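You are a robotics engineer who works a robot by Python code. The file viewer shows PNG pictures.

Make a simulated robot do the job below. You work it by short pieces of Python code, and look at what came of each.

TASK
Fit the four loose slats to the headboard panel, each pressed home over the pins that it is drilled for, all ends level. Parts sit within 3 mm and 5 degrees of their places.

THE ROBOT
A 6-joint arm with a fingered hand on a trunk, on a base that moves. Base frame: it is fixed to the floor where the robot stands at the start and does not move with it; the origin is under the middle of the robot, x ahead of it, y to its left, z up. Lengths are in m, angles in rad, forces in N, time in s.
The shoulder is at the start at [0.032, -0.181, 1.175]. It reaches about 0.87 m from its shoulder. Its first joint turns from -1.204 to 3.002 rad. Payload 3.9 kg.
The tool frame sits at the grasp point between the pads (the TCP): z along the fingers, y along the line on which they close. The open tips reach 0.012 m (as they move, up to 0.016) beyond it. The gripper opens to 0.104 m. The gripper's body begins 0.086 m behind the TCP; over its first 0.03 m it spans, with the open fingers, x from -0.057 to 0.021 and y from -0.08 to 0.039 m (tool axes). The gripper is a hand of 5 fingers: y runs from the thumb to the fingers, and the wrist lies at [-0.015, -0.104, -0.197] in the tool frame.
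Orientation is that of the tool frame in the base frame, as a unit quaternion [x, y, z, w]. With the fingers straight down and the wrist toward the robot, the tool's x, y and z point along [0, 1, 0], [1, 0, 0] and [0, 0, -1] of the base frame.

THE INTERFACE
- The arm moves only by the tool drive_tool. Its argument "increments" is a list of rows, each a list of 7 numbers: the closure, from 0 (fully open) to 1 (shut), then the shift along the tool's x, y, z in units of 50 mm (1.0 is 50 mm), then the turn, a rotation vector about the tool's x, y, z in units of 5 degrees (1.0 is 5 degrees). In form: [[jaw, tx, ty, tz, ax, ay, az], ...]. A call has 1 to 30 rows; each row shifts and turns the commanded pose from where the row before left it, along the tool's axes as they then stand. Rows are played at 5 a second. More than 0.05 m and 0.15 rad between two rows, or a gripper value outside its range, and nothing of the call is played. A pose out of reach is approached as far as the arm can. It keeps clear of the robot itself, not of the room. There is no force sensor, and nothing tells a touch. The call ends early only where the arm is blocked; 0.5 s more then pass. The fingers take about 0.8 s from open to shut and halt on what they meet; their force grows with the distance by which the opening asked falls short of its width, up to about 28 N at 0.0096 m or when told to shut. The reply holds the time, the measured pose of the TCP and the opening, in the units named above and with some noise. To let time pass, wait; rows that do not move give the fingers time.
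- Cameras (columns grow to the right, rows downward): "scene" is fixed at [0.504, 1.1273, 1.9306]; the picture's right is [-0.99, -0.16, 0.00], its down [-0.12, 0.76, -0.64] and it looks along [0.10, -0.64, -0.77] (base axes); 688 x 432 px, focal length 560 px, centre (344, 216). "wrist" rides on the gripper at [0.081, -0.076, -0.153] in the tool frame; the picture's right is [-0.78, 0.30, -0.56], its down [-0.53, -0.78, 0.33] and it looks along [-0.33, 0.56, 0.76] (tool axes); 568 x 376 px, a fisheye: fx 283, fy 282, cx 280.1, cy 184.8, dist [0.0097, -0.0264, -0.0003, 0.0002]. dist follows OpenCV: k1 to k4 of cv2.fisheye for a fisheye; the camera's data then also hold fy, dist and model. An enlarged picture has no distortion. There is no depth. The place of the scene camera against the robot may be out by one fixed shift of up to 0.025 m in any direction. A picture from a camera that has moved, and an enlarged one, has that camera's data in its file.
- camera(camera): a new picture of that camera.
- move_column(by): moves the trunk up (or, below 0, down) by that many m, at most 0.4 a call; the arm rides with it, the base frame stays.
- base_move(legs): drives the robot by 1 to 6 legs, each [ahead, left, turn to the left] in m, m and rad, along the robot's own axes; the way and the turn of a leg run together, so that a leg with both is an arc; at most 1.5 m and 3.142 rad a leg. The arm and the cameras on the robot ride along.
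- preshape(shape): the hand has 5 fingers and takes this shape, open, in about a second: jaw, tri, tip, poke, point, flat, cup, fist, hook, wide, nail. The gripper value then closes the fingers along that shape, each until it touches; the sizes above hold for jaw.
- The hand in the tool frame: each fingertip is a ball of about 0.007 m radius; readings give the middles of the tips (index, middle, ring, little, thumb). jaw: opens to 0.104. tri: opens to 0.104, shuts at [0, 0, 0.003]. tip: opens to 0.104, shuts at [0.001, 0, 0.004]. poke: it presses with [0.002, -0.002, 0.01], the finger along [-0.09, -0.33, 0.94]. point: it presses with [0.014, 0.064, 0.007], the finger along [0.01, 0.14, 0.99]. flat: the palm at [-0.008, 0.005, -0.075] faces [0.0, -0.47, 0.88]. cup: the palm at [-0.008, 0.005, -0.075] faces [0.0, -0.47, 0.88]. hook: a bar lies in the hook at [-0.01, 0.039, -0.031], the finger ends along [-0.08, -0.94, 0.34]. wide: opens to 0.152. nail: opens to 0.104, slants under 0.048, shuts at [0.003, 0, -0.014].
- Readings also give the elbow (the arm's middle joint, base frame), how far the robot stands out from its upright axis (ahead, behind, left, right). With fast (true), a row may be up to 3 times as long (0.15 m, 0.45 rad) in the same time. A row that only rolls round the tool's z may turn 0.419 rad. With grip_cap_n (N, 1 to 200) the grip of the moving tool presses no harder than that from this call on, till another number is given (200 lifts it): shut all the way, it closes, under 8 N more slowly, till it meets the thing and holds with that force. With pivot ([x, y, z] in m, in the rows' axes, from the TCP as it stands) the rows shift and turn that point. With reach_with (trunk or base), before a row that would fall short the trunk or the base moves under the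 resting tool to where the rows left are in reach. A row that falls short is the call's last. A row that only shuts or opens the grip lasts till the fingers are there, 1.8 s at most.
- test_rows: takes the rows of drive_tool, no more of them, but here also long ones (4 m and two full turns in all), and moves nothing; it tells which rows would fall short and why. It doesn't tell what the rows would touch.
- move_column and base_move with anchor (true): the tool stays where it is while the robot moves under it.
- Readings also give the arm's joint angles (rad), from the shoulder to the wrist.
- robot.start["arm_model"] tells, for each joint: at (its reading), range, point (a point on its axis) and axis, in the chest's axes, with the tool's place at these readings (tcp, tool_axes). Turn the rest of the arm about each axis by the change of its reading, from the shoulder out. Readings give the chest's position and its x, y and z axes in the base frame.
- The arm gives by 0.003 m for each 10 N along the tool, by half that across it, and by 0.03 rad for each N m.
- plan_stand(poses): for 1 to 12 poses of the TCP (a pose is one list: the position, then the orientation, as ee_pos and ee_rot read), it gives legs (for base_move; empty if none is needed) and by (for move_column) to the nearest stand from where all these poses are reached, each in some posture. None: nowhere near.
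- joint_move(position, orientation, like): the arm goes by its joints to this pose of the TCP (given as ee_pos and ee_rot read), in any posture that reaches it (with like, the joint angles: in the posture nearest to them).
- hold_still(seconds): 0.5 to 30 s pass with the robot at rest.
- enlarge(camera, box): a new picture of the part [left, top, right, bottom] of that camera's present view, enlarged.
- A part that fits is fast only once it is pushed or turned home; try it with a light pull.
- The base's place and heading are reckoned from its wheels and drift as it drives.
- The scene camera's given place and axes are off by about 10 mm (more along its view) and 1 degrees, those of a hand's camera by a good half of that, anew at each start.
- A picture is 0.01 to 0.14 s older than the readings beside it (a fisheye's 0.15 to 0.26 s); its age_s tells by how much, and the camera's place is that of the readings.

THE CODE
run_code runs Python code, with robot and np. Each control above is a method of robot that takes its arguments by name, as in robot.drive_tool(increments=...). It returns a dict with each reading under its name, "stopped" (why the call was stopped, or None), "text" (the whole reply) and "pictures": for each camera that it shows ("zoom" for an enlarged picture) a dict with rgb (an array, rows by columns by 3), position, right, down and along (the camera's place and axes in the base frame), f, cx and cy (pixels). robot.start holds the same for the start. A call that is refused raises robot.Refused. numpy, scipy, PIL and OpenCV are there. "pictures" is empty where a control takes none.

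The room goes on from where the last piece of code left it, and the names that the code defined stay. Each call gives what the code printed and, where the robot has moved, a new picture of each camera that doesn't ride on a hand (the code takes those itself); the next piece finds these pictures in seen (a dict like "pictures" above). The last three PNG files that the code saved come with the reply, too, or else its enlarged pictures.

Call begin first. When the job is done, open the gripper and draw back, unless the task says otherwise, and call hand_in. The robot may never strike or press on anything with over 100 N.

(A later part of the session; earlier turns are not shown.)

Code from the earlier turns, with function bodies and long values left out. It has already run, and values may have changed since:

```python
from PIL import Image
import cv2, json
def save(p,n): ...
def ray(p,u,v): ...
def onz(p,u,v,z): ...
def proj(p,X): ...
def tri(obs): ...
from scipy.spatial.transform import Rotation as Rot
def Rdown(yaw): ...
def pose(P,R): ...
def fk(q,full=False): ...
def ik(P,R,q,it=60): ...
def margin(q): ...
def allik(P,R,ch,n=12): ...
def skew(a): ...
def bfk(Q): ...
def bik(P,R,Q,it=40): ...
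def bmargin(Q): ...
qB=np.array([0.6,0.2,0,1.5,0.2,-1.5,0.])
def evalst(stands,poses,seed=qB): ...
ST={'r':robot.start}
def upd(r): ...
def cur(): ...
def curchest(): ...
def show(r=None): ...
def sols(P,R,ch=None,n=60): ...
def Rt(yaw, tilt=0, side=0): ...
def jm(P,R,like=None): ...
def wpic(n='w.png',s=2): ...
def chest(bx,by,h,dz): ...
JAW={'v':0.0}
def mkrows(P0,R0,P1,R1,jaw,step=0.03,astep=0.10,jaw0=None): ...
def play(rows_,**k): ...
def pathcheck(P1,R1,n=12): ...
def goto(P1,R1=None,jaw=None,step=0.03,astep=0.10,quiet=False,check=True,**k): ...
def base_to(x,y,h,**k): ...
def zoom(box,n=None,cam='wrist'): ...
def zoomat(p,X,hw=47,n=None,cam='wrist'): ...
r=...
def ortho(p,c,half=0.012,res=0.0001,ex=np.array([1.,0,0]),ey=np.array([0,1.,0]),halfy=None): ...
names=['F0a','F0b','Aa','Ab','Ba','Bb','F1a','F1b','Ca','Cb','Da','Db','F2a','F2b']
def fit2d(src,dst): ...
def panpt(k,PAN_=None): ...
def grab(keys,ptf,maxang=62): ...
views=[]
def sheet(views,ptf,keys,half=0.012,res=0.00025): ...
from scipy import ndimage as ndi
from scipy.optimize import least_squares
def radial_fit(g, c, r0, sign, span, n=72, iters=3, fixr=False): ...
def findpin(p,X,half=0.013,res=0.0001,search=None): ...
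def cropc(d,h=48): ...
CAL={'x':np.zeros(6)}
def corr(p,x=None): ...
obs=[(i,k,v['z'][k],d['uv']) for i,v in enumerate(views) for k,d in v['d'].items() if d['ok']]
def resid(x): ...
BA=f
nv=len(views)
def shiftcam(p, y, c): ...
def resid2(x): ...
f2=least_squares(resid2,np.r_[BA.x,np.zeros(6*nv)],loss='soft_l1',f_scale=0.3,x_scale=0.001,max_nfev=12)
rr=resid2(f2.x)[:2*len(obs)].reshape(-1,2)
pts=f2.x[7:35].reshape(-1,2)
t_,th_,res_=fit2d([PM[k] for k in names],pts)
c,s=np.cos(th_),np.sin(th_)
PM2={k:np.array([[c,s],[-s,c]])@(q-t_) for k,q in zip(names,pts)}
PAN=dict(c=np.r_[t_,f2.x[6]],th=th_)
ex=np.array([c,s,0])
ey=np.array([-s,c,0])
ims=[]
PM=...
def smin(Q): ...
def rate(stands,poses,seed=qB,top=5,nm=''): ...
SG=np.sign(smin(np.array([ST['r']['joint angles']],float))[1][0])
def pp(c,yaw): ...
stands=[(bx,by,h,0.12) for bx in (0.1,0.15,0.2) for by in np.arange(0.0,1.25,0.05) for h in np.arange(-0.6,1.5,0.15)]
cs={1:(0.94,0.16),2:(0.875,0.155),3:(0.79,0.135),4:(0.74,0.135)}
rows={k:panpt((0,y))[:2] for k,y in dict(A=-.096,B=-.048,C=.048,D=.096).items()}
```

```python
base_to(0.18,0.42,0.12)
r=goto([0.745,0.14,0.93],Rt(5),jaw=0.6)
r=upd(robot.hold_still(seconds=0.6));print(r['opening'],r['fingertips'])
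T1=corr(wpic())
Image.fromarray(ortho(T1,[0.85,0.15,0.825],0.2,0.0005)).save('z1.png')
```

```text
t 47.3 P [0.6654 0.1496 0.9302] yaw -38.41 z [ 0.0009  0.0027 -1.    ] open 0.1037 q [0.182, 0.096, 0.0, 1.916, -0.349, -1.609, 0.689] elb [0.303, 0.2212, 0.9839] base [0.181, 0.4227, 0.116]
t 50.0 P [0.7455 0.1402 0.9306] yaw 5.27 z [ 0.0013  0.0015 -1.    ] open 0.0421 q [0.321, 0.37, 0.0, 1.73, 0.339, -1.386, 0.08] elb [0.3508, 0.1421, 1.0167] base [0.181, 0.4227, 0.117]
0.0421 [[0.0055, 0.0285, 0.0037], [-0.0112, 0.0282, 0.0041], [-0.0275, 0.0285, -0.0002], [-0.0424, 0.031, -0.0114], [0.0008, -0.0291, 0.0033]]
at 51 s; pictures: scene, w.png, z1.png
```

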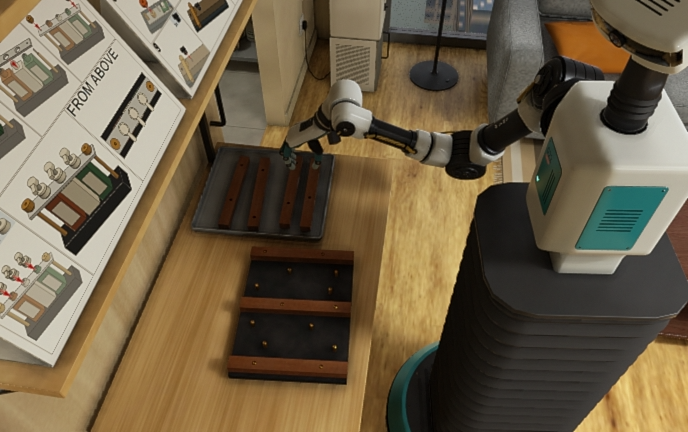

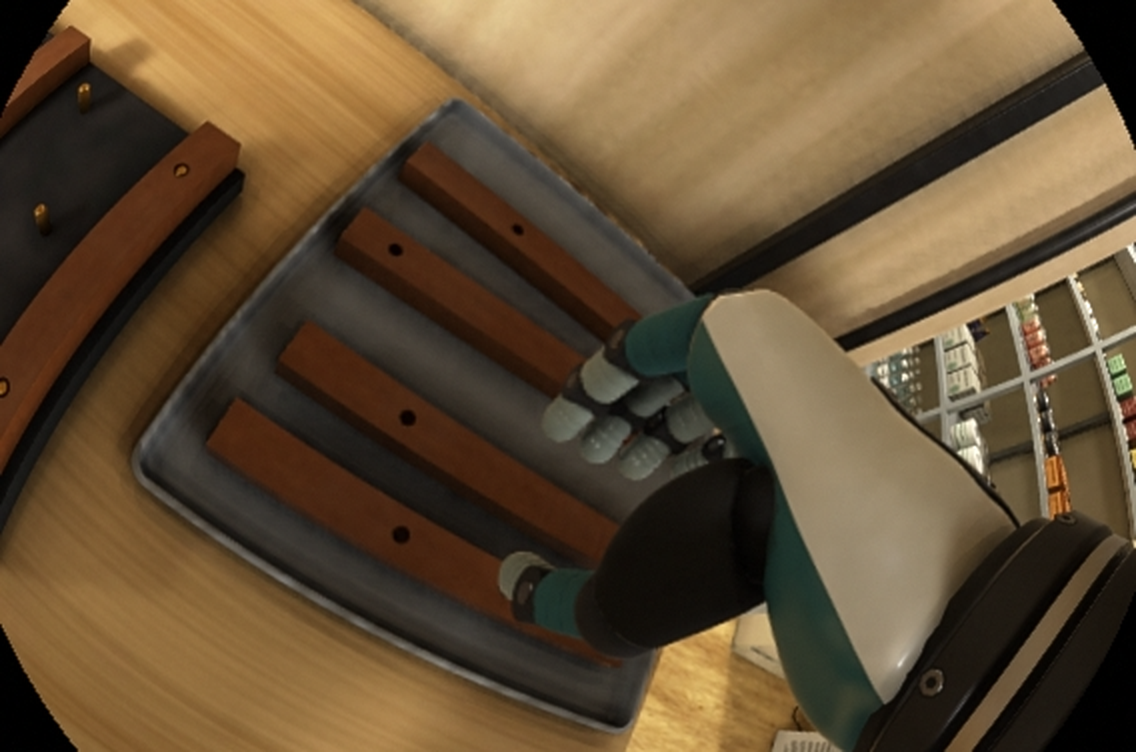

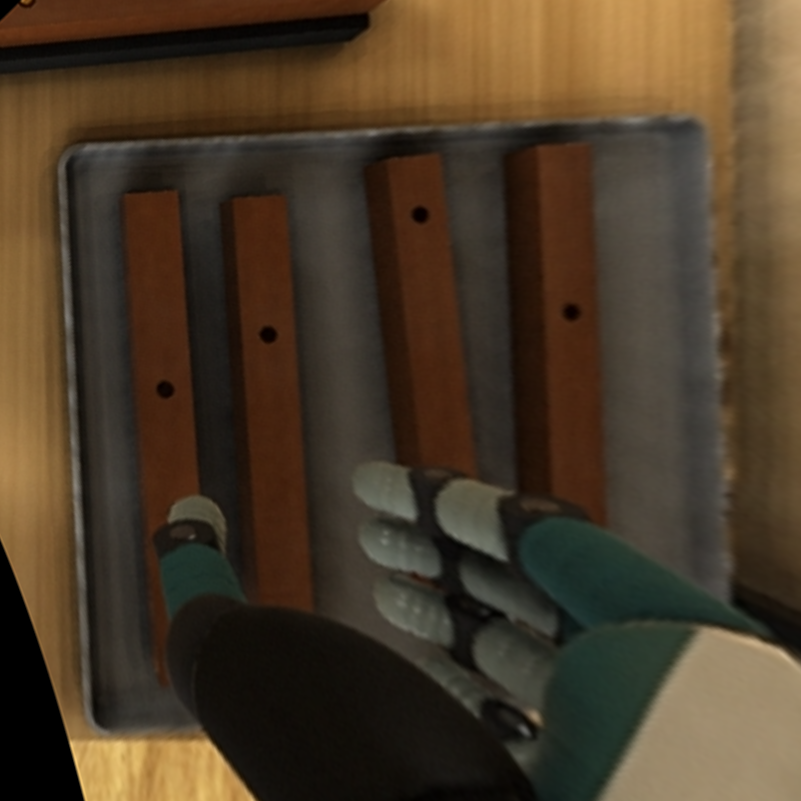

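```python
def findhole(p,X,half=0.014,res=0.0001,ex=np.array([1.,0,0]),ey=np.array([0,1.,0]),search=None):
    im=ortho(p,X,half,res,ex,ey);f=im.astype(np.float32);g=f[...,0]
    yy,xx=np.mgrid[-65:66,-65:66];rr=np.hypot(xx,yy)*res
    K=-(rr<0.004).astype(float)/(rr<0.004).sum()+((rr>0.0047)&(rr<0.0063))/((rr>0.0047)&(rr<0.0063)).sum()
    sc=cv2.filter2D(g,-1,K.astype(np.float32),borderType=cv2.BORDER_REPLICATE);n=im.shape[0];m=(n-1)/2
    if search:
        y2,x2=np.mgrid[:n,:n];sc[np.hypot(x2-m,y2-m)*res>search]=-1e9
    j=np.unravel_index(sc.argmax(),sc.shape);c0=np.array([j[1],j[0]],float)
    c,r,e=radial_fit(g,c0,0.0043/res,+1,8)
    ok=sc.max()>20 and 0.0037<r*res<0.005 and e*res<0.00015
    Xd=np.array(X)+(c[0]-m)*res*ex-(c[1]-m)*res*ey
    vis=im.copy();cv2.circle(vis,(int(c[0]*16),int(c[1]*16)),int(abs(r)*16),(0,255,0) if ok else (255,0,255),1,cv2.LINE_AA,4)
    return dict(ok=ok,X=Xd,uv=proj(p,Xd)[0],r=r*res,e=e*res,sc=sc.max(),vis=vis,c=c)
HO={1:(0.04,-0.09),2:(0.095,-0.075),3:(0.055,-0.095),4:(0.025,-0.085)}
def px2w(u,v): return np.array([0.65+u*0.0005,0.35-v*0.0005,0.825])
SL={}
for k,(h,ang) in {4:((165,389),94.0),3:((268,334),93.8),2:((420,214),96.3),1:((571,312),92.5)}.items():
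    d=np.array([np.cos(np.radians(ang)),np.sin(np.radians(ang)),0]);SL[k]=dict(c=px2w(*h)-d*HO[k][0],d=d)
def slpt(key): k,j=key;return SL[k]['c']+SL[k]['d']*HO[k][j]
hk=[(k,j) for k in (4,3,2,1) for j in (0,1)]
tv=[grab(hk,slpt)]
for P,R in (([0.745,0.01,0.93],Rt(5)),([0.80,0.06,0.93],Rt(-20)),([0.72,0.08,0.93],Rt(30))):
    goto(P,R);tv.append(grab(hk,slpt))
rows_=[]
for v in tv:
    v['d']={k:findhole(corr(z),slpt(k)) for k,z in v['z'].items()}
    rows_.append(np.hstack([cropc(v['d'][k],64) if k in v['d'] else np.zeros((128,128,3),np.uint8) for k in hk]))
Image.fromarray(np.vstack(rows_)).save('z1.png')
for k in hk:
    o=[(corr(v['z'][k]),*v['d'][k]['uv']) for v in tv if k in v['d'] and v['d'][k]['ok']]
    if len(o)>1: X,e=tri(o);print(k,len(o),X,np.array(e)*1000,[round(v['d'][k]['r']*1000,2) for v in tv if k in v['d'] and v['d'][k]['ok']])
```

```text
t 52.7 P [0.7416 0.0102 0.9296] yaw 4.62 z [ 0.0016 -0.0042 -1.    ] open 0.0421 q [0.272, 0.728, 0.0, 1.573, 0.7, -1.19, 0.033] elb [0.3311, 0.0382, 1.0726] base [0.1809, 0.4226, 0.117]
t 54.7 P [0.8017 0.0611 0.9307] yaw -19.70 z [-0.0051  0.0038 -1.    ] open 0.0421 q [0.52, 0.38, 0.0, 1.368, 0.115, -1.297, 0.375] elb [0.4029, 0.1411, 1.0513] base [0.181, 0.4227, 0.117]
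t 57.7 P [0.7184 0.0783 0.9303] yaw 29.74 z [ 0.0052 -0.003  -1.    ] open 0.0421 q [0.243, 0.721, 0.0, 1.691, 0.937, -1.278, -0.321] elb [0.3239, 0.0387, 1.0661] base [0.1809, 0.4226, 0.117]
(4, 0) 4 [0.7331 0.1541 0.8228] [0.351  0.6547 0.7621 0.5938] [np.float64(4.39), np.float64(4.34), np.float64(4.45), np.float64(4.35)]
(4, 1) 3 [0.7411 0.0443 0.8222] [0.5388 0.7857 0.7521] [np.float64(4.38), np.float64(4.38), np.float64(4.28)]
(3, 0) 4 [0.7853 0.1817 0.8226] [0.3592 0.7021 0.7716 0.5443] [np.float64(4.37), np.float64(4.34), np.float64(4.23), np.float64(4.33)]
(3, 1) 3 [0.7952 0.032  0.8224] [0.5556 0.738  0.7303] [np.float64(4.34), np.float64(4.35), np.float64(4.31)]
(2, 0) 4 [0.8623 0.2422 0.8222] [0.4529 0.7789 0.6556 0.4887] [np.float64(4.32), np.float64(4.31), np.float64(4.36), np.float64(4.28)]
(2, 1) 4 [0.8831 0.0724 0.8187] [2.716  1.5477 1.3252 4.1385] [np.float64(4.06), np.float64(4.32), np.float64(4.35), np.float64(4.13)]
(1, 0) 4 [0.9387 0.1927 0.8222] [0.3706 0.794  0.7571 0.5763] [np.float64(4.31), np.float64(4.31), np.float64(4.35), np.float64(4.31)]
(1, 1) 2 [0.9426 0.0631 0.8247] [0.3122 0.3122] [np.float64(4.31), np.float64(4.32)]
at 58 s; pictures: scene, z1.png
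```

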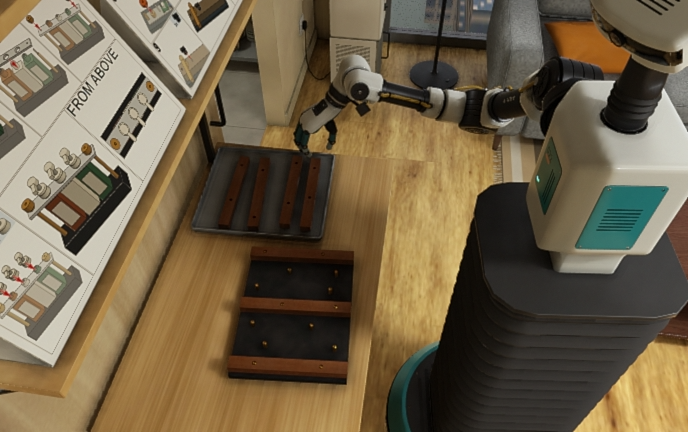

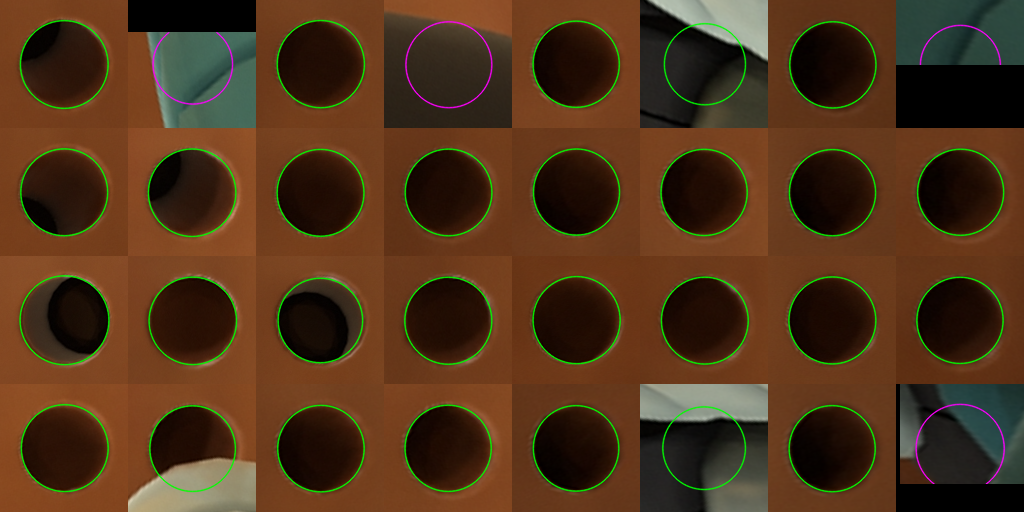

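```python
tv[0]['d'][(2,1)]['ok']=False;tv[3]['d'][(2,1)]['ok']=False
ZT=0.8225
for k in (4,3,2,1):
    H_=[np.mean([onz(corr(v['z'][(k,j)]),*v['d'][(k,j)]['uv'],ZT) for v in tv[1:3]],0) for j in (0,1)]
    d=H_[0]-H_[1];L=np.linalg.norm(d);d/=L;SL[k]=dict(c=(H_[0]+H_[1])/2-d*(HO[k][0]+HO[k][1])/2,d=d)
    print(k,SL[k],L,np.degrees(np.arctan2(d[1],d[0])))
pf=tv[-1]['full']
def zat(pf,X,h=24,n=None):
    u,v=proj(corr(pf),X)[0];u=np.clip(u,h,568-h);v=np.clip(v,h,376-h)
    return corr(zoom([u-h,v-h,u+h,v+h],n))
ims=[]
up=np.array([0,0,1.])
for k in (3,2):
    c,d=SL[k]['c'],SL[k]['d'];n_=np.cross(up,d)
    z=zat(pf,c+d*0.105,34)
    a=ortho(z,c+d*0.105,0.03,0.0001,d,n_,0.025)
    b=ortho(z,c+d*0.105+n_*0.014-up*0.01,0.03,0.0001,d,up,0.025)
    ims.append(np.hstack([a,b]))
    for im,nm in((a,'top'),(b,'side')):
        prof=im[:,200:400].astype(float).mean(1);g=np.linalg.norm(ndi.gaussian_filter1d(prof,1.5,axis=0,order=1),axis=1)
        pk=[i for i in range(2,len(g)-2) if g[i]==g[max(0,i-8):i+9].max() and g[i]>0.7];print(k,nm,[(round((250-i)*0.1,1),round(g[i],1)) for i in pk])
    prof=a[170:330].astype(float).mean(0);g=np.linalg.norm(ndi.gaussian_filter1d(prof,1.5,axis=0,order=1),axis=1);print('end',105+(g.argmax()-300)*0.1)
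Image.fromarray(np.vstack(ims)).save('z1.png')
```

```text
4 {'c': array([0.7353, 0.129 , 0.8225]), 'd': array([-0.0714,  0.9974,  0.    ])} 0.1100646780463972 94.09352633809645
3 {'c': array([0.7893, 0.1267, 0.8225]), 'd': array([-0.0648,  0.9979,  0.    ])} 0.15011116814762307 93.71665256149191
2 {'c': array([0.8732, 0.1475, 0.8225]), 'd': array([-0.1105,  0.9939,  0.    ])} 0.17033059652554944 96.34611025374535
1 {'c': array([0.9408, 0.1526, 0.8225]), 'd': array([-0.0408,  0.9992,  0.    ])} 0.13020786864803638 92.33648537080337
3 top [(24.7, np.float64(1.9)), (15.9, np.float64(0.9)), (14.1, np.float64(6.1)), (-12.7, np.float64(7.5)), (-15.2, np.float64(2.5))]
3 side [(9.8, np.float64(4.4)), (-10.1, np.float64(5.0)), (-13.8, np.float64(1.4))]
end 125.4
2 top [(14.5, np.float64(4.7)), (5.4, np.float64(1.7)), (-12.4, np.float64(5.2)), (-14.6, np.float64(1.2)), (-15.6, np.float64(1.2))]
2 side [(9.5, np.float64(4.5)), (-10.4, np.float64(4.6))]
end 125.3
at 58 s; pictures: z1.png
```

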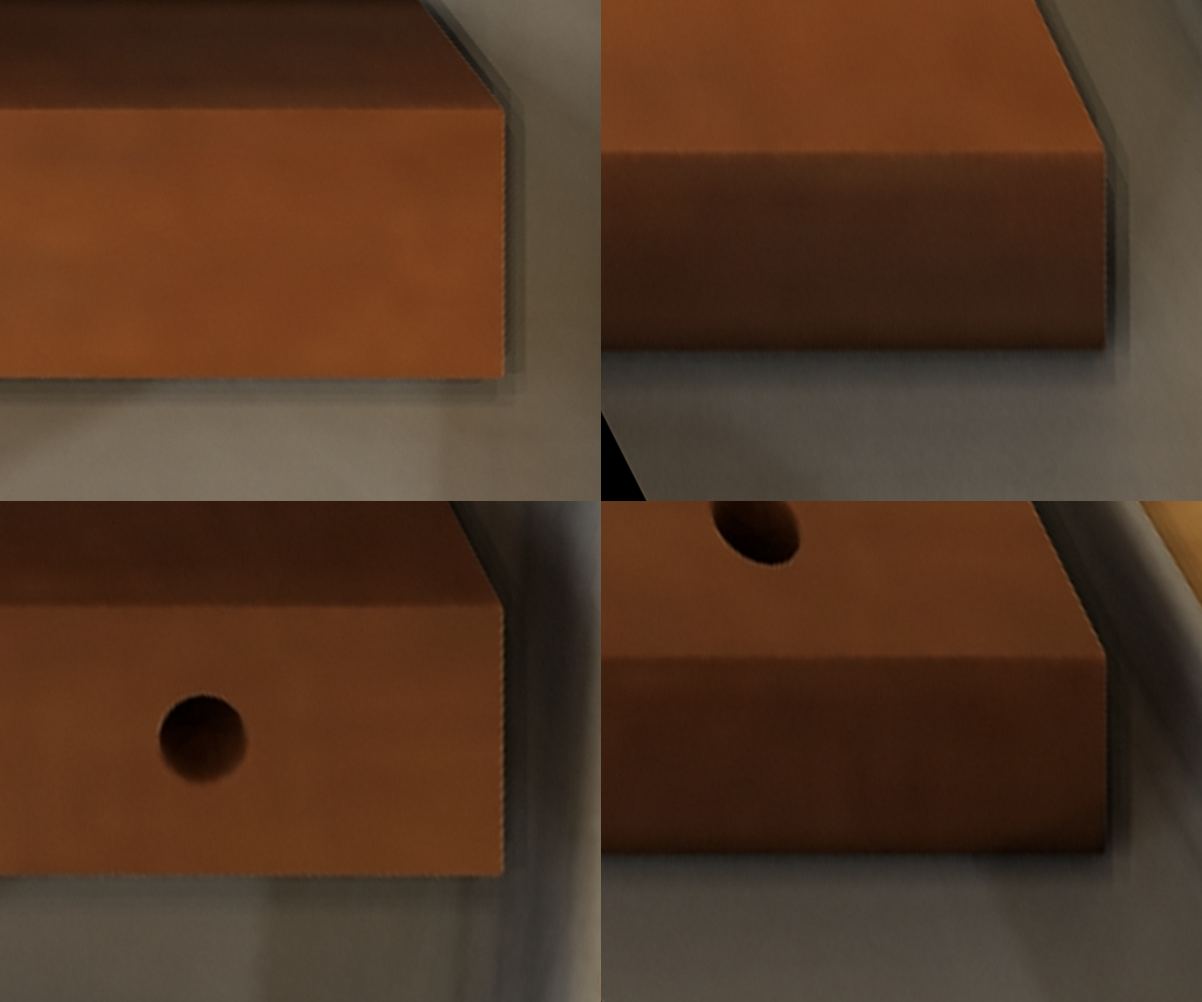

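```python
def yawof(d): return np.degrees(np.arctan2(d[1],d[0]))
def grip(j,n=1,**k):
    JAW['v']=j;r=upd(robot.drive_tool(increments=[[float(j),0,0,0,0,0,0]]*n,**k));print('open',r['opening'],r['fingertips']);return r
goto(SL[4]['c']+[0,0,0.08],Rt(yawof(SL[4]['d'])-90))
r=upd(robot.preshape(shape='tri'));print(r['fingertips'])
grip(0.6);grip(0.75);wpic('z1.png')
r=upd(robot.preshape(shape='jaw'));print(r['fingertips'])
grip(0.75);grip(0.62);show()
```

```text
t 59.7 P [0.7357 0.1288 0.9026] yaw 3.97 z [-0.0002  0.0057 -1.    ] open 0.0421 q [0.258, 0.394, 0.0, 1.714, 0.349, -1.309, 0.103] elb [0.3331, 0.1301, 1.0146] base [0.181, 0.4227, 0.117]
[[0.0098, 0.0578, 0.0026], [-0.0093, 0.0581, 0.004], [-0.0253, -0.0066, -0.0526], [-0.0359, -0.0092, -0.0598], [-0.0004, -0.0587, 0.0023]]
open 0.0413 [[0.0098, 0.0278, 0.0043], [-0.0092, 0.0285, 0.0039], [-0.0251, -0.0071, -0.0547], [-0.0361, -0.0074, -0.0615], [0.0006, -0.0289, 0.0025]]
open 0.023 [[0.0088, 0.019, 0.004], [-0.0098, 0.0186, 0.0041], [-0.0255, -0.0067, -0.0559], [-0.0361, -0.0074, -0.0615], [0.0001, -0.0189, 0.0027]]
[[0.0066, 0.0578, 0.0035], [-0.0112, 0.0577, 0.0051], [-0.0275, 0.0529, 0.0011], [-0.0445, 0.0493, -0.0149], [-0.0002, -0.059, 0.0023]]
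open 0.026 [[0.0063, 0.0197, 0.0045], [-0.0111, 0.0211, 0.0038], [-0.0272, 0.0215, 0.0006], [-0.0429, 0.0227, -0.0117], [0.0009, -0.0215, 0.0023]]
open 0.0384 [[0.0059, 0.0272, 0.0038], [-0.0117, 0.0276, 0.0046], [-0.0282, 0.0269, 0.0006], [-0.0435, 0.0288, -0.0123], [-0.0007, -0.0273, 0.0027]]
t 67.0 P [0.7353 0.1286 0.9024] yaw 4.13 z [-0.0015  0.0014 -1.    ] open 0.0384 q [0.258, 0.394, 0.0, 1.716, 0.349, -1.309, 0.099] elb [0.3331, 0.1301, 1.0146] base [0.1809, 0.4226, 0.117]
at 67 s; pictures: scene, z1.png
```

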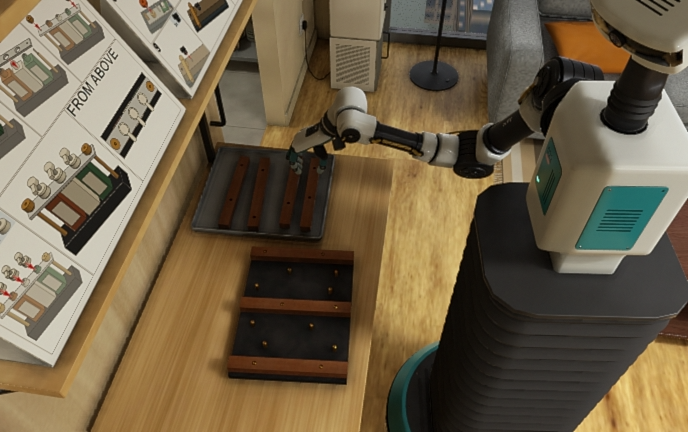

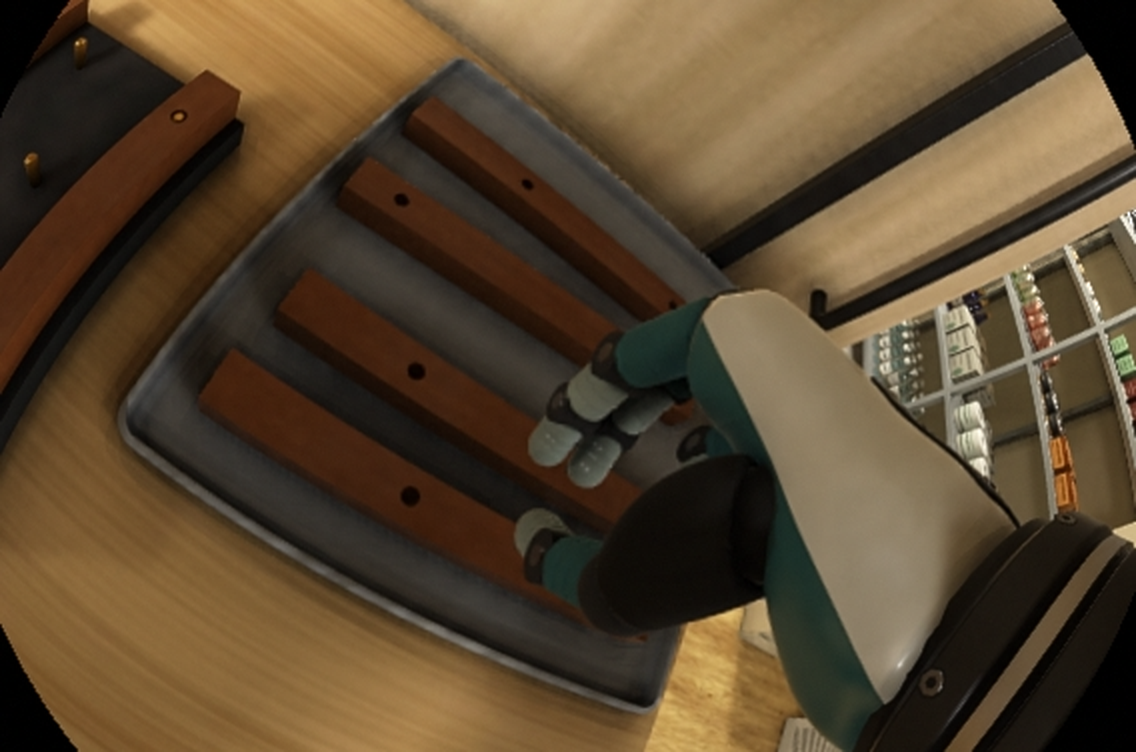

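```python
upd(robot.preshape(shape='tri'));grip(0.63)
def fine(P,R,tol=0.0006,atol=0.25,n=3,quiet=False,**k):
    for i in range(n):
        goto(P,R,quiet=True,check=(i==0),**k);upd(robot.hold_still(seconds=0.5));Pm,Rm=cur()
        e=Pm-P;a=np.degrees(Rot.from_matrix(Rm@R.T).as_rotvec())
        if not quiet: print(' err mm',e*1000,'deg',a)
        if np.linalg.norm(e)<tol and np.linalg.norm(a)<atol: break
Rg=Rt(yawof(SL[4]['d'])-90)
fine(SL[4]['c']+[0,0,0.018],Rg,step=0.015)
pf=wpic()
P,R=cur();z=zat(pf,P+R@[0.01,0,0.01],70,'z1.png')
im=z['rgb'].copy()
for t in ST['r']['fingertips']:
    u,v=proj(z,P+R@np.array(t))[0];cv2.circle(im,(int(u),int(v)),3,(255,0,0),-1)
c,d=SL[4]['c'],SL[4]['d'];n_=np.cross(up,d)
for s in(-1,1):
    a,b=proj(z,[c+n_*s*.0135-d*.06,c+n_*s*.0135+d*.1]);cv2.line(im,tuple(map(int,a)),tuple(map(int,b)),(0,255,0),1)
Image.fromarray(im).save('z1.png')
```

```text
open 0.0387 [[0.0097, 0.0259, 0.0038], [-0.0096, 0.0258, 0.0039], [-0.0247, -0.0071, -0.0561], [-0.0363, -0.0075, -0.0623], [0.0002, -0.0277, 0.0028]]
 err mm [ 1.2002  0.0203 -0.1   ] deg [-0.1504 -0.3298  0.0407]
 err mm [ 0.0002  1.0203 -0.9   ] deg [-0.0896  0.2399 -0.0432]
 err mm [ 0.1002 -0.5797  1.5   ] deg [ 0.0116 -0.3237  0.1187]
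at 73 s; pictures: scene, w.png, z1.png
```

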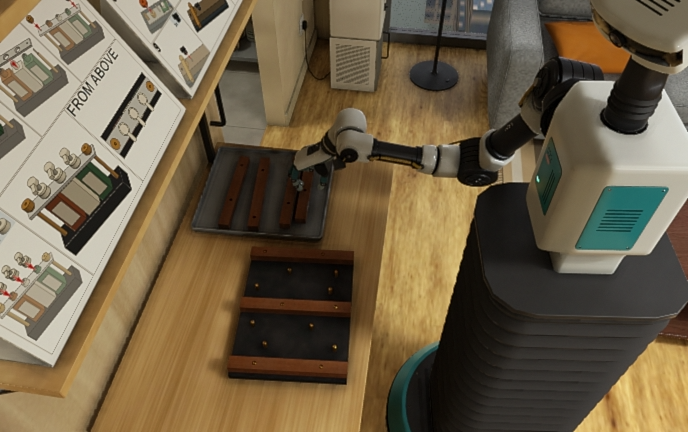

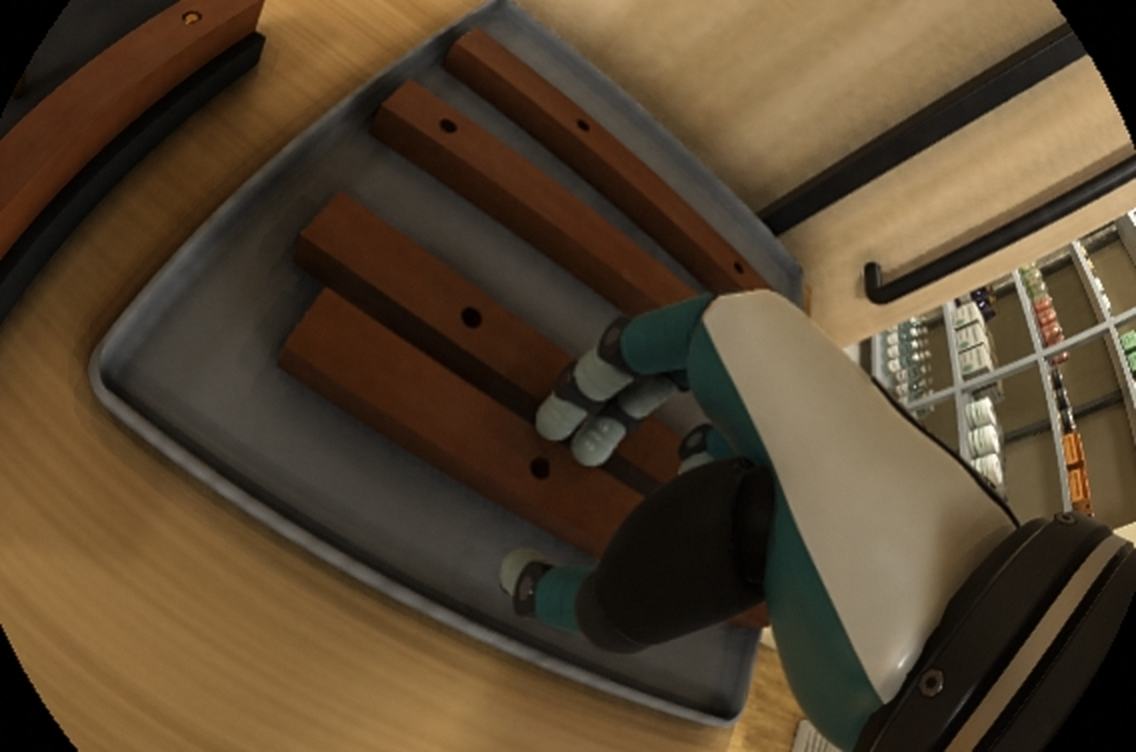

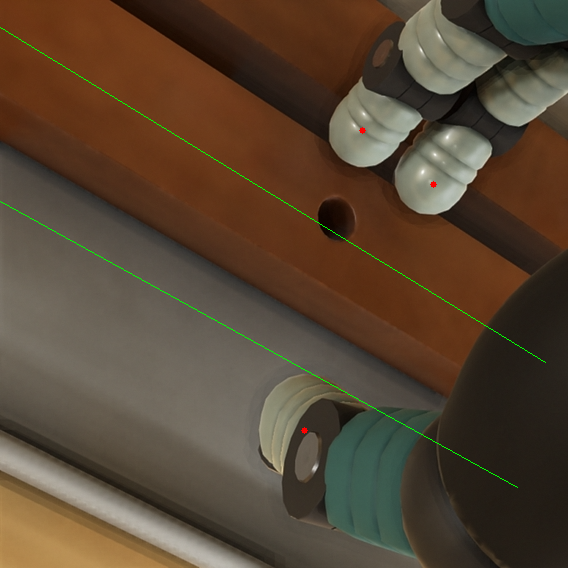

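```python
z=zoom([180,135,350,250],'z1.png','scene')
pc=corr(pf);im=ortho(pc,[0.82,0.15,ZT],0.17,0.0004)
def w2o(X,c=(0.82,0.15),half=0.17,res=0.0004): return (int(round((X[0]-c[0]+half)/res)),int(round((c[1]+half-X[1])/res)))
for k,s in SL.items():
    c,d=s['c'],s['d'];n_=np.cross(up,d)
    cv2.polylines(im,[np.array([w2o(c+a*.125*d+b*.0135*n_) for a,b in((1,1),(1,-1),(-1,-1),(-1,1))])],True,(0,255,0),1)
    for j in(0,1): cv2.circle(im,w2o(slpt((k,j))),11,(0,255,0),1)
Image.fromarray(im).save('z2.png');show();print(ST['r']['text'])
```

```text
t 73.4 P [0.7354 0.1284 0.842 ] yaw 4.21 z [ 0.0057  0.0002 -1.    ] open 0.0386 q [0.225, 0.342, 0.0, 1.566, 0.312, -1.133, 0.045] elb [0.3221, 0.1444, 1.0024] base [0.181, 0.4226, 0.117]
time: 73.4
ee_pos: [0.7354, 0.1284, 0.842]
ee_rot: [0.681, 0.733, 0.002, 0.002]
opening: 0.0386
shape: tri
fingertips: [[0.0089, 0.0273, 0.004], [-0.0096, 0.0258, 0.0039], [-0.0247, -0.0071, -0.0561], [-0.0363, -0.0075, -0.0623], [0.0002, -0.0277, 0.0028]]
joint angles: [0.225, 0.342, 0.0, 1.566, 0.312, -1.133, 0.045]
elbow: [0.3221, 0.1444, 1.0024]
trunk travel left (down, up): [-0.404, 0.054]
robot x, y, heading: [0.181, 0.4226, 0.117]
stands out: [0.578, 0.311, 0.288, 0.421]
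chest position: [0.1548, 0.417, 1.3006]
chest axes: [[0.9934, 0.1145, -0.0094], [-0.1145, 0.9934, 0.0028], [0.0096, -0.0018, 1.0]]
at 73 s; pictures: z1.png, z2.png
```

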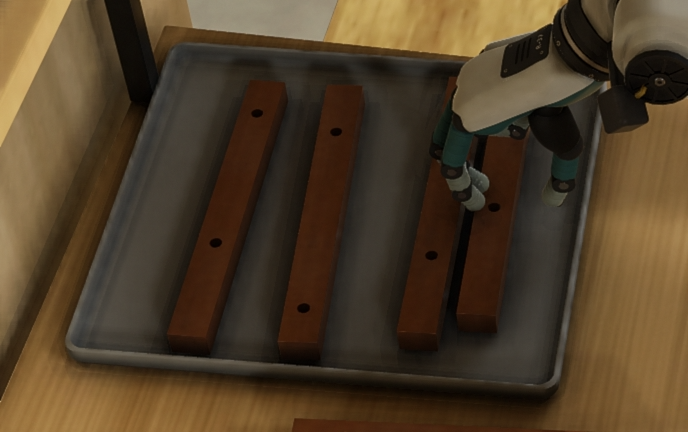

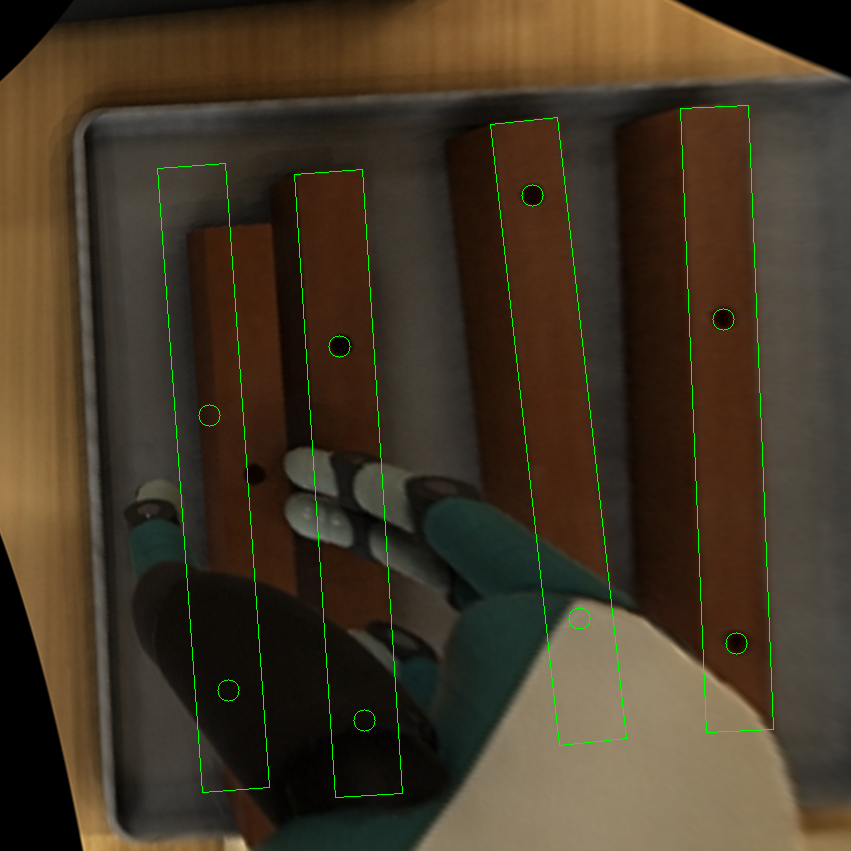

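```python
goto([0.7354,0.1284,0.92],Rt(4),step=0.015)
goto([0.73,-0.02,0.92],Rt(4))
SL[4]['c']=SL[4]['c']+np.array([0.018,-0.024,0])
v=grab(hk,slpt);pf=v['full'];Image.fromarray(pf['rgb']).resize((1136,752),Image.LANCZOS).save('w.png')
for k in v['z']:
    d=findhole(corr(v['z'][k]),slpt(k));print(k,d['ok'],d['X'],(d['X']-slpt(k))*1000,d['r'])
z=zat(pf,SL[4]['c']-SL[4]['d']*0.11,50,'z1.png')
z=zoom([275,140,345,240],'z2.png','scene')
```

```text
t 75.0 P [0.7342 0.1293 0.9203] yaw 4.13 z [-0.0042 -0.0016 -1.    ] open 0.0386 q [0.274, 0.407, 0.0, 1.747, 0.356, -1.36, 0.11] elb [0.3342, 0.1285, 1.0152] base [0.181, 0.4226, 0.117]
t 76.5 P [ 0.7315 -0.0194  0.9212] yaw 3.65 z [-0.0001  0.0028 -1.    ] open 0.0386 q [0.225, 0.799, 0.0, 1.534, 0.777, -1.114, 0.026] elb [0.3212, 0.0187, 1.0824] base [0.181, 0.4226, 0.117]
(4, 0) True [0.7515 0.1296 0.8225] [-0.03   -0.3287  0.    ] 0.004400962419108821
(4, 1) True [0.7591 0.0196 0.8225] [-0.2215 -0.6182  0.    ] 0.004411658255826042
(3, 0) True [0.7862 0.1815 0.8225] [ 0.3787 -0.116   0.    ] 0.004379429800524004
(3, 1) True [0.7959 0.0313 0.8225] [ 0.3612 -0.5908  0.    ] 0.004383678477413425
(2, 0) True [0.8631 0.242  0.8225] [0.4591 0.0683 0.    ] 0.004361113739800564
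(2, 1) True [0.882  0.0724 0.8225] [ 0.5588 -0.6213  0.    ] 0.004365787349138883
(1, 0) True [0.9398 0.1925 0.8225] [ 0.6983 -0.0599  0.    ] 0.0043551727165855175
(1, 1) True [0.9452 0.0621 0.8225] [ 0.7713 -0.5872  0.    ] 0.004372716605237693
at 77 s; pictures: scene, w.png, z1.png, z2.png
```

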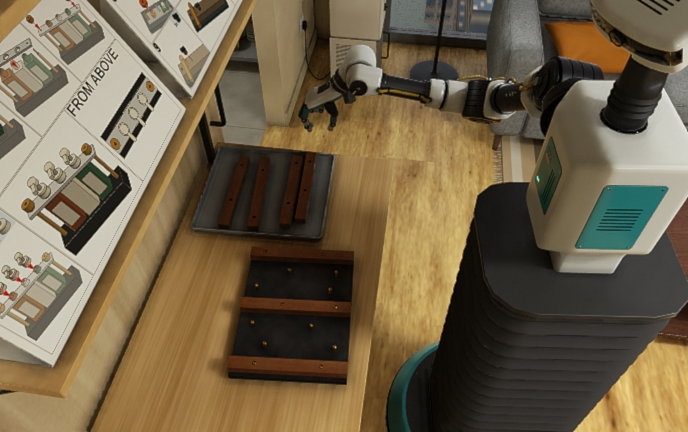

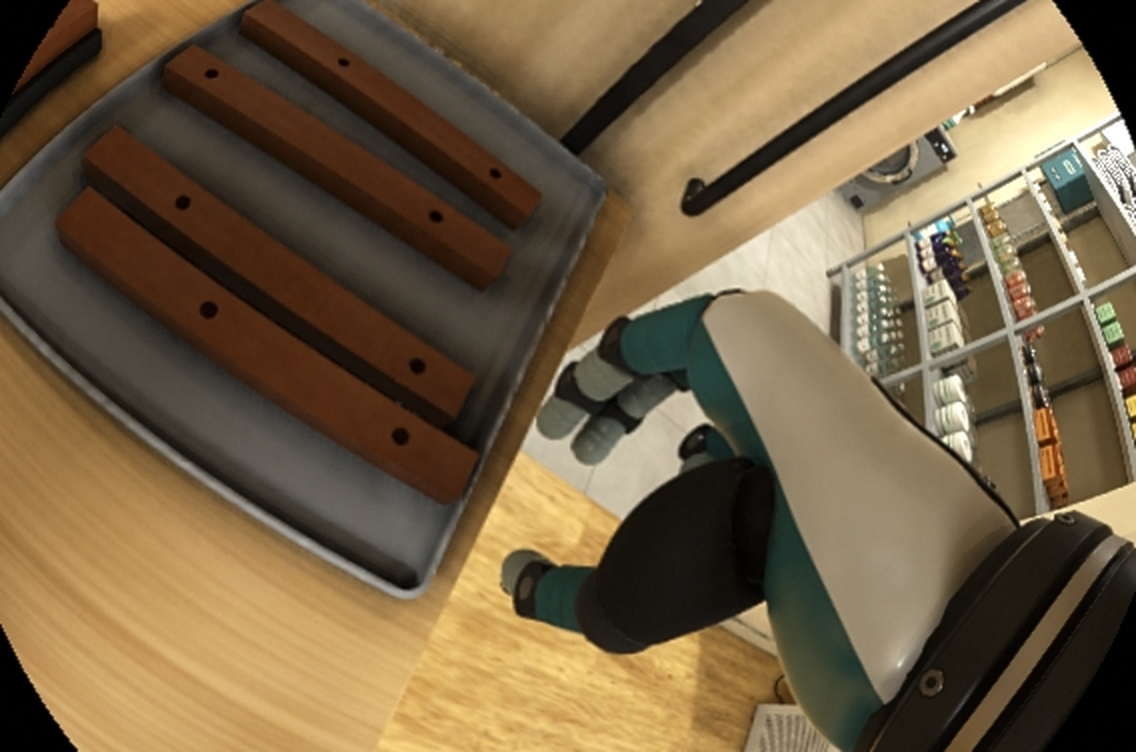

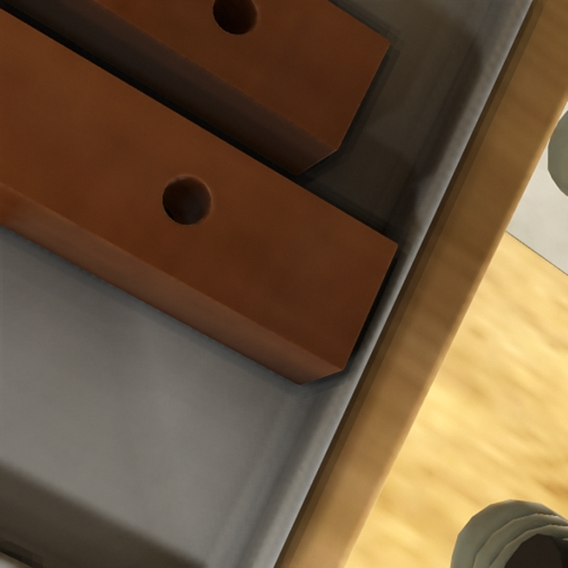

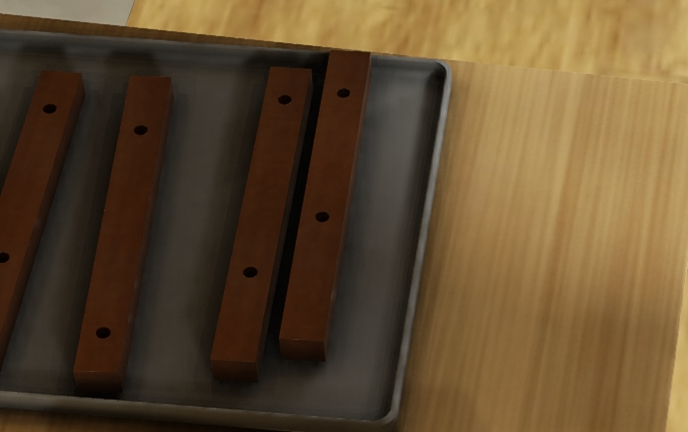

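```python
def remeasure(ks,n=None):
    keys=[(k,j) for k in ks for j in(0,1)];v=grab(keys,slpt)
    for k in ks:
        D=[findhole(corr(v['z'][(k,j)]),slpt((k,j))) if (k,j) in v['z'] else dict(ok=False) for j in(0,1)]
        if D[0]['ok'] and D[1]['ok'] and abs(np.linalg.norm(D[0]['X']-D[1]['X'])-(HO[k][0]-HO[k][1]))<0.002:
            d=D[0]['X']-D[1]['X'];d/=np.linalg.norm(d);c=(D[0]['X']+D[1]['X'])/2-d*(HO[k][0]+HO[k][1])/2
            print(k,'moved mm',(c-SL[k]['c'])*1000,'c',c,'yaw',yawof(d));SL[k]=dict(c=c,d=d)
        elif D[0]['ok']: print(k,'one hole; off mm',(D[0]['X']-slpt((k,0)))*1000)
        else: print(k,'not found')
    if n: overlay(v['full'],n)
    return v
def overlay(pf,n):
    im=ortho(corr(pf),[0.82,0.15,ZT],0.18,0.0005)
    w=lambda X:w2o(X,(0.82,0.15),0.18,0.0005)
    for k,s in SL.items():
        c,d=s['c'],s['d'];n_=np.cross(up,d)
        cv2.polylines(im,[np.array([w(c+a*.125*d+b*.0135*n_) for a,b in((1,1),(1,-1),(-1,-1),(-1,1))])],True,(0,255,0),1)
        for j in(0,1): cv2.circle(im,w(slpt((k,j))),9,(0,255,0),1)
    Image.fromarray(im).save(n)
remeasure([4,3])
c,d=SL[4]['c'],SL[4]['d'];yv=np.cross(d,up)   # tool y: toward slat 3
gap=(SL[3]['c']-c)@yv;print('centre distance',gap)
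Rg=Rt(yawof(d)-90);Pg=c+yv*(gap/2-0.0265)
goto(Pg+[0,0,0.09],Rg);goto(Pg+[0,0,0.02],Rg,step=0.015)
v=remeasure([4,3],'z1.png')
```

```text
4 moved mm [-0.108  -0.5381  0.    ] c [0.7532 0.1044 0.8225] yaw 93.98152714284245
3 moved mm [ 0.3294 -0.4329  0.    ] c [0.7897 0.1263 0.8225] yaw 93.68902647790715
centre distance 0.03790609753716407
t 79.2 P [0.7438 0.1011 0.912 ] yaw 3.97 z [ 0.0027  0.0029 -1.    ] open 0.0386 q [0.283, 0.471, 0.0, 1.67, 0.428, -1.288, 0.091] elb [0.3387, 0.1057, 1.025] base [0.181, 0.4227, 0.117]
t 80.7 P [0.7463 0.1048 0.8401] yaw 4.05 z [ 0.0015 -0.0014 -1.    ] open 0.0386 q [0.264, 0.389, 0.0, 1.489, 0.37, -1.103, 0.012] elb [0.3334, 0.1339, 1.0144] base [0.181, 0.4227, 0.117]
4 one hole; off mm [ 1.2915 -0.3197  0.    ]
3 one hole; off mm [ 1.3378 -0.26    0.    ]
at 81 s; pictures: scene, z1.png
```

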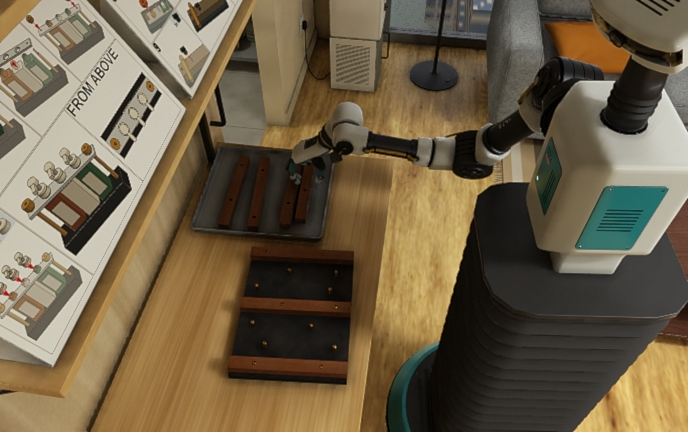

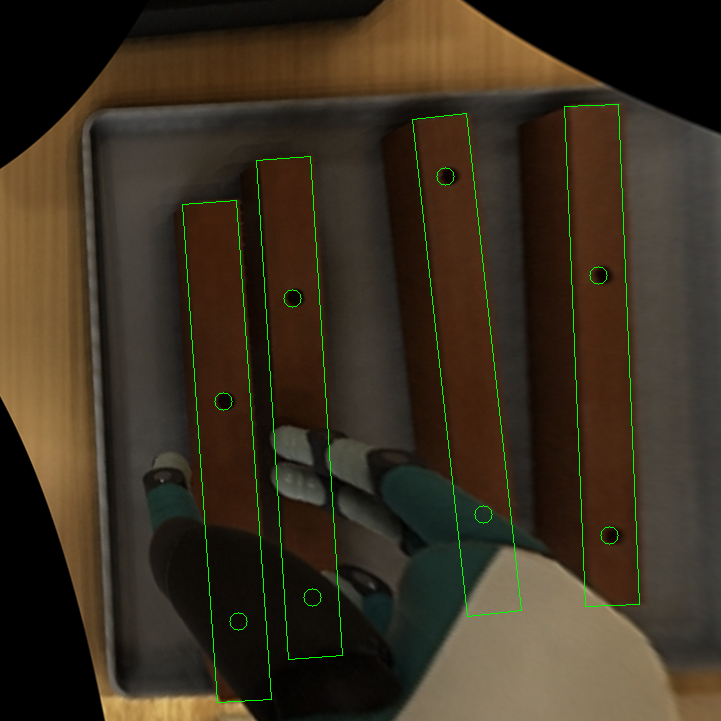

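```python
Pg=Pg+np.array([0.001,0,0])
goto(Pg+[0,0,0.0065],Rg,step=0.005);r=upd(robot.hold_still(seconds=0.5));show();print(r['fingertips'])
goto(Pg+[-0.016,0.004,0.004],Rg,step=0.004);r=upd(robot.hold_still(seconds=0.5));print(r['fingertips'])
wpic()
P,R=cur();goto(P+[0.002,0,0.03],Rg,step=0.01)
SL[4]['c']=SL[4]['c']+np.array([-0.015,0.003,0])
goto([0.73,-0.01,0.91],Rt(4))
v=remeasure([4,3],'z1.png')
```

```text
t 82.3 P [0.7462 0.1032 0.8324] yaw 4.14 z [ 0.0087 -0.0053 -0.9999] open 0.0386 q [0.26, 0.384, 0.0, 1.463, 0.368, -1.068, 0.002] elb [0.3329, 0.1379, 1.0113] base [0.1809, 0.4227, 0.117]
t 82.8 P [0.7447 0.1025 0.8294] yaw 4.13 z [ 0.0044 -0.0041 -1.    ] open 0.037 q [0.26, 0.384, 0.0, 1.461, 0.368, -1.068, 0.002] elb [0.3329, 0.1379, 1.0113] base [0.1809, 0.4226, 0.117]
[[0.0089, 0.0251, 0.0039], [-0.0078, 0.0258, 0.0035], [-0.0247, -0.0071, -0.0561], [-0.0363, -0.0075, -0.0623], [0.0002, -0.0277, 0.0028]]
t 84.1 P [0.7344 0.1106 0.8266] yaw 4.05 z [-0.0059  0.0055 -1.    ] open 0.0381 q [0.22, 0.38, 0.0, 1.508, 0.365, -1.082, 0.023] elb [0.3217, 0.1334, 1.0093] base [0.181, 0.4227, 0.117]
[[0.0089, 0.0251, 0.0039], [-0.009, 0.0274, 0.0041], [-0.0247, -0.0071, -0.0561], [-0.0363, -0.0075, -0.0623], [0.0002, -0.0277, 0.0028]]
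t 85.9 P [0.7349 0.1081 0.856 ] yaw 3.97 z [-0.0042 -0.0016 -1.    ] open 0.0376 q [0.232, 0.403, 0.0, 1.583, 0.367, -1.166, 0.051] elb [0.325, 0.1282, 1.0107] base [0.1809, 0.4226, 0.117]
t 87.4 P [ 0.7291 -0.008   0.9121] yaw 4.13 z [ 0.0042  0.0016 -1.    ] open 0.0376 q [0.213, 0.768, 0.0, 1.55, 0.744, -1.112, 0.031] elb [0.3198, 0.0259, 1.0734] base [0.1809, 0.4226, 0.117]
4 moved mm [0.7348 0.0758 0.    ] c [0.7389 0.1075 0.8225] yaw 96.08385534934781
3 moved mm [2.099  1.5262 0.    ] c [0.7918 0.1278 0.8225] yaw 94.12441451997816
at 88 s; pictures: scene, w.png, z1.png
```

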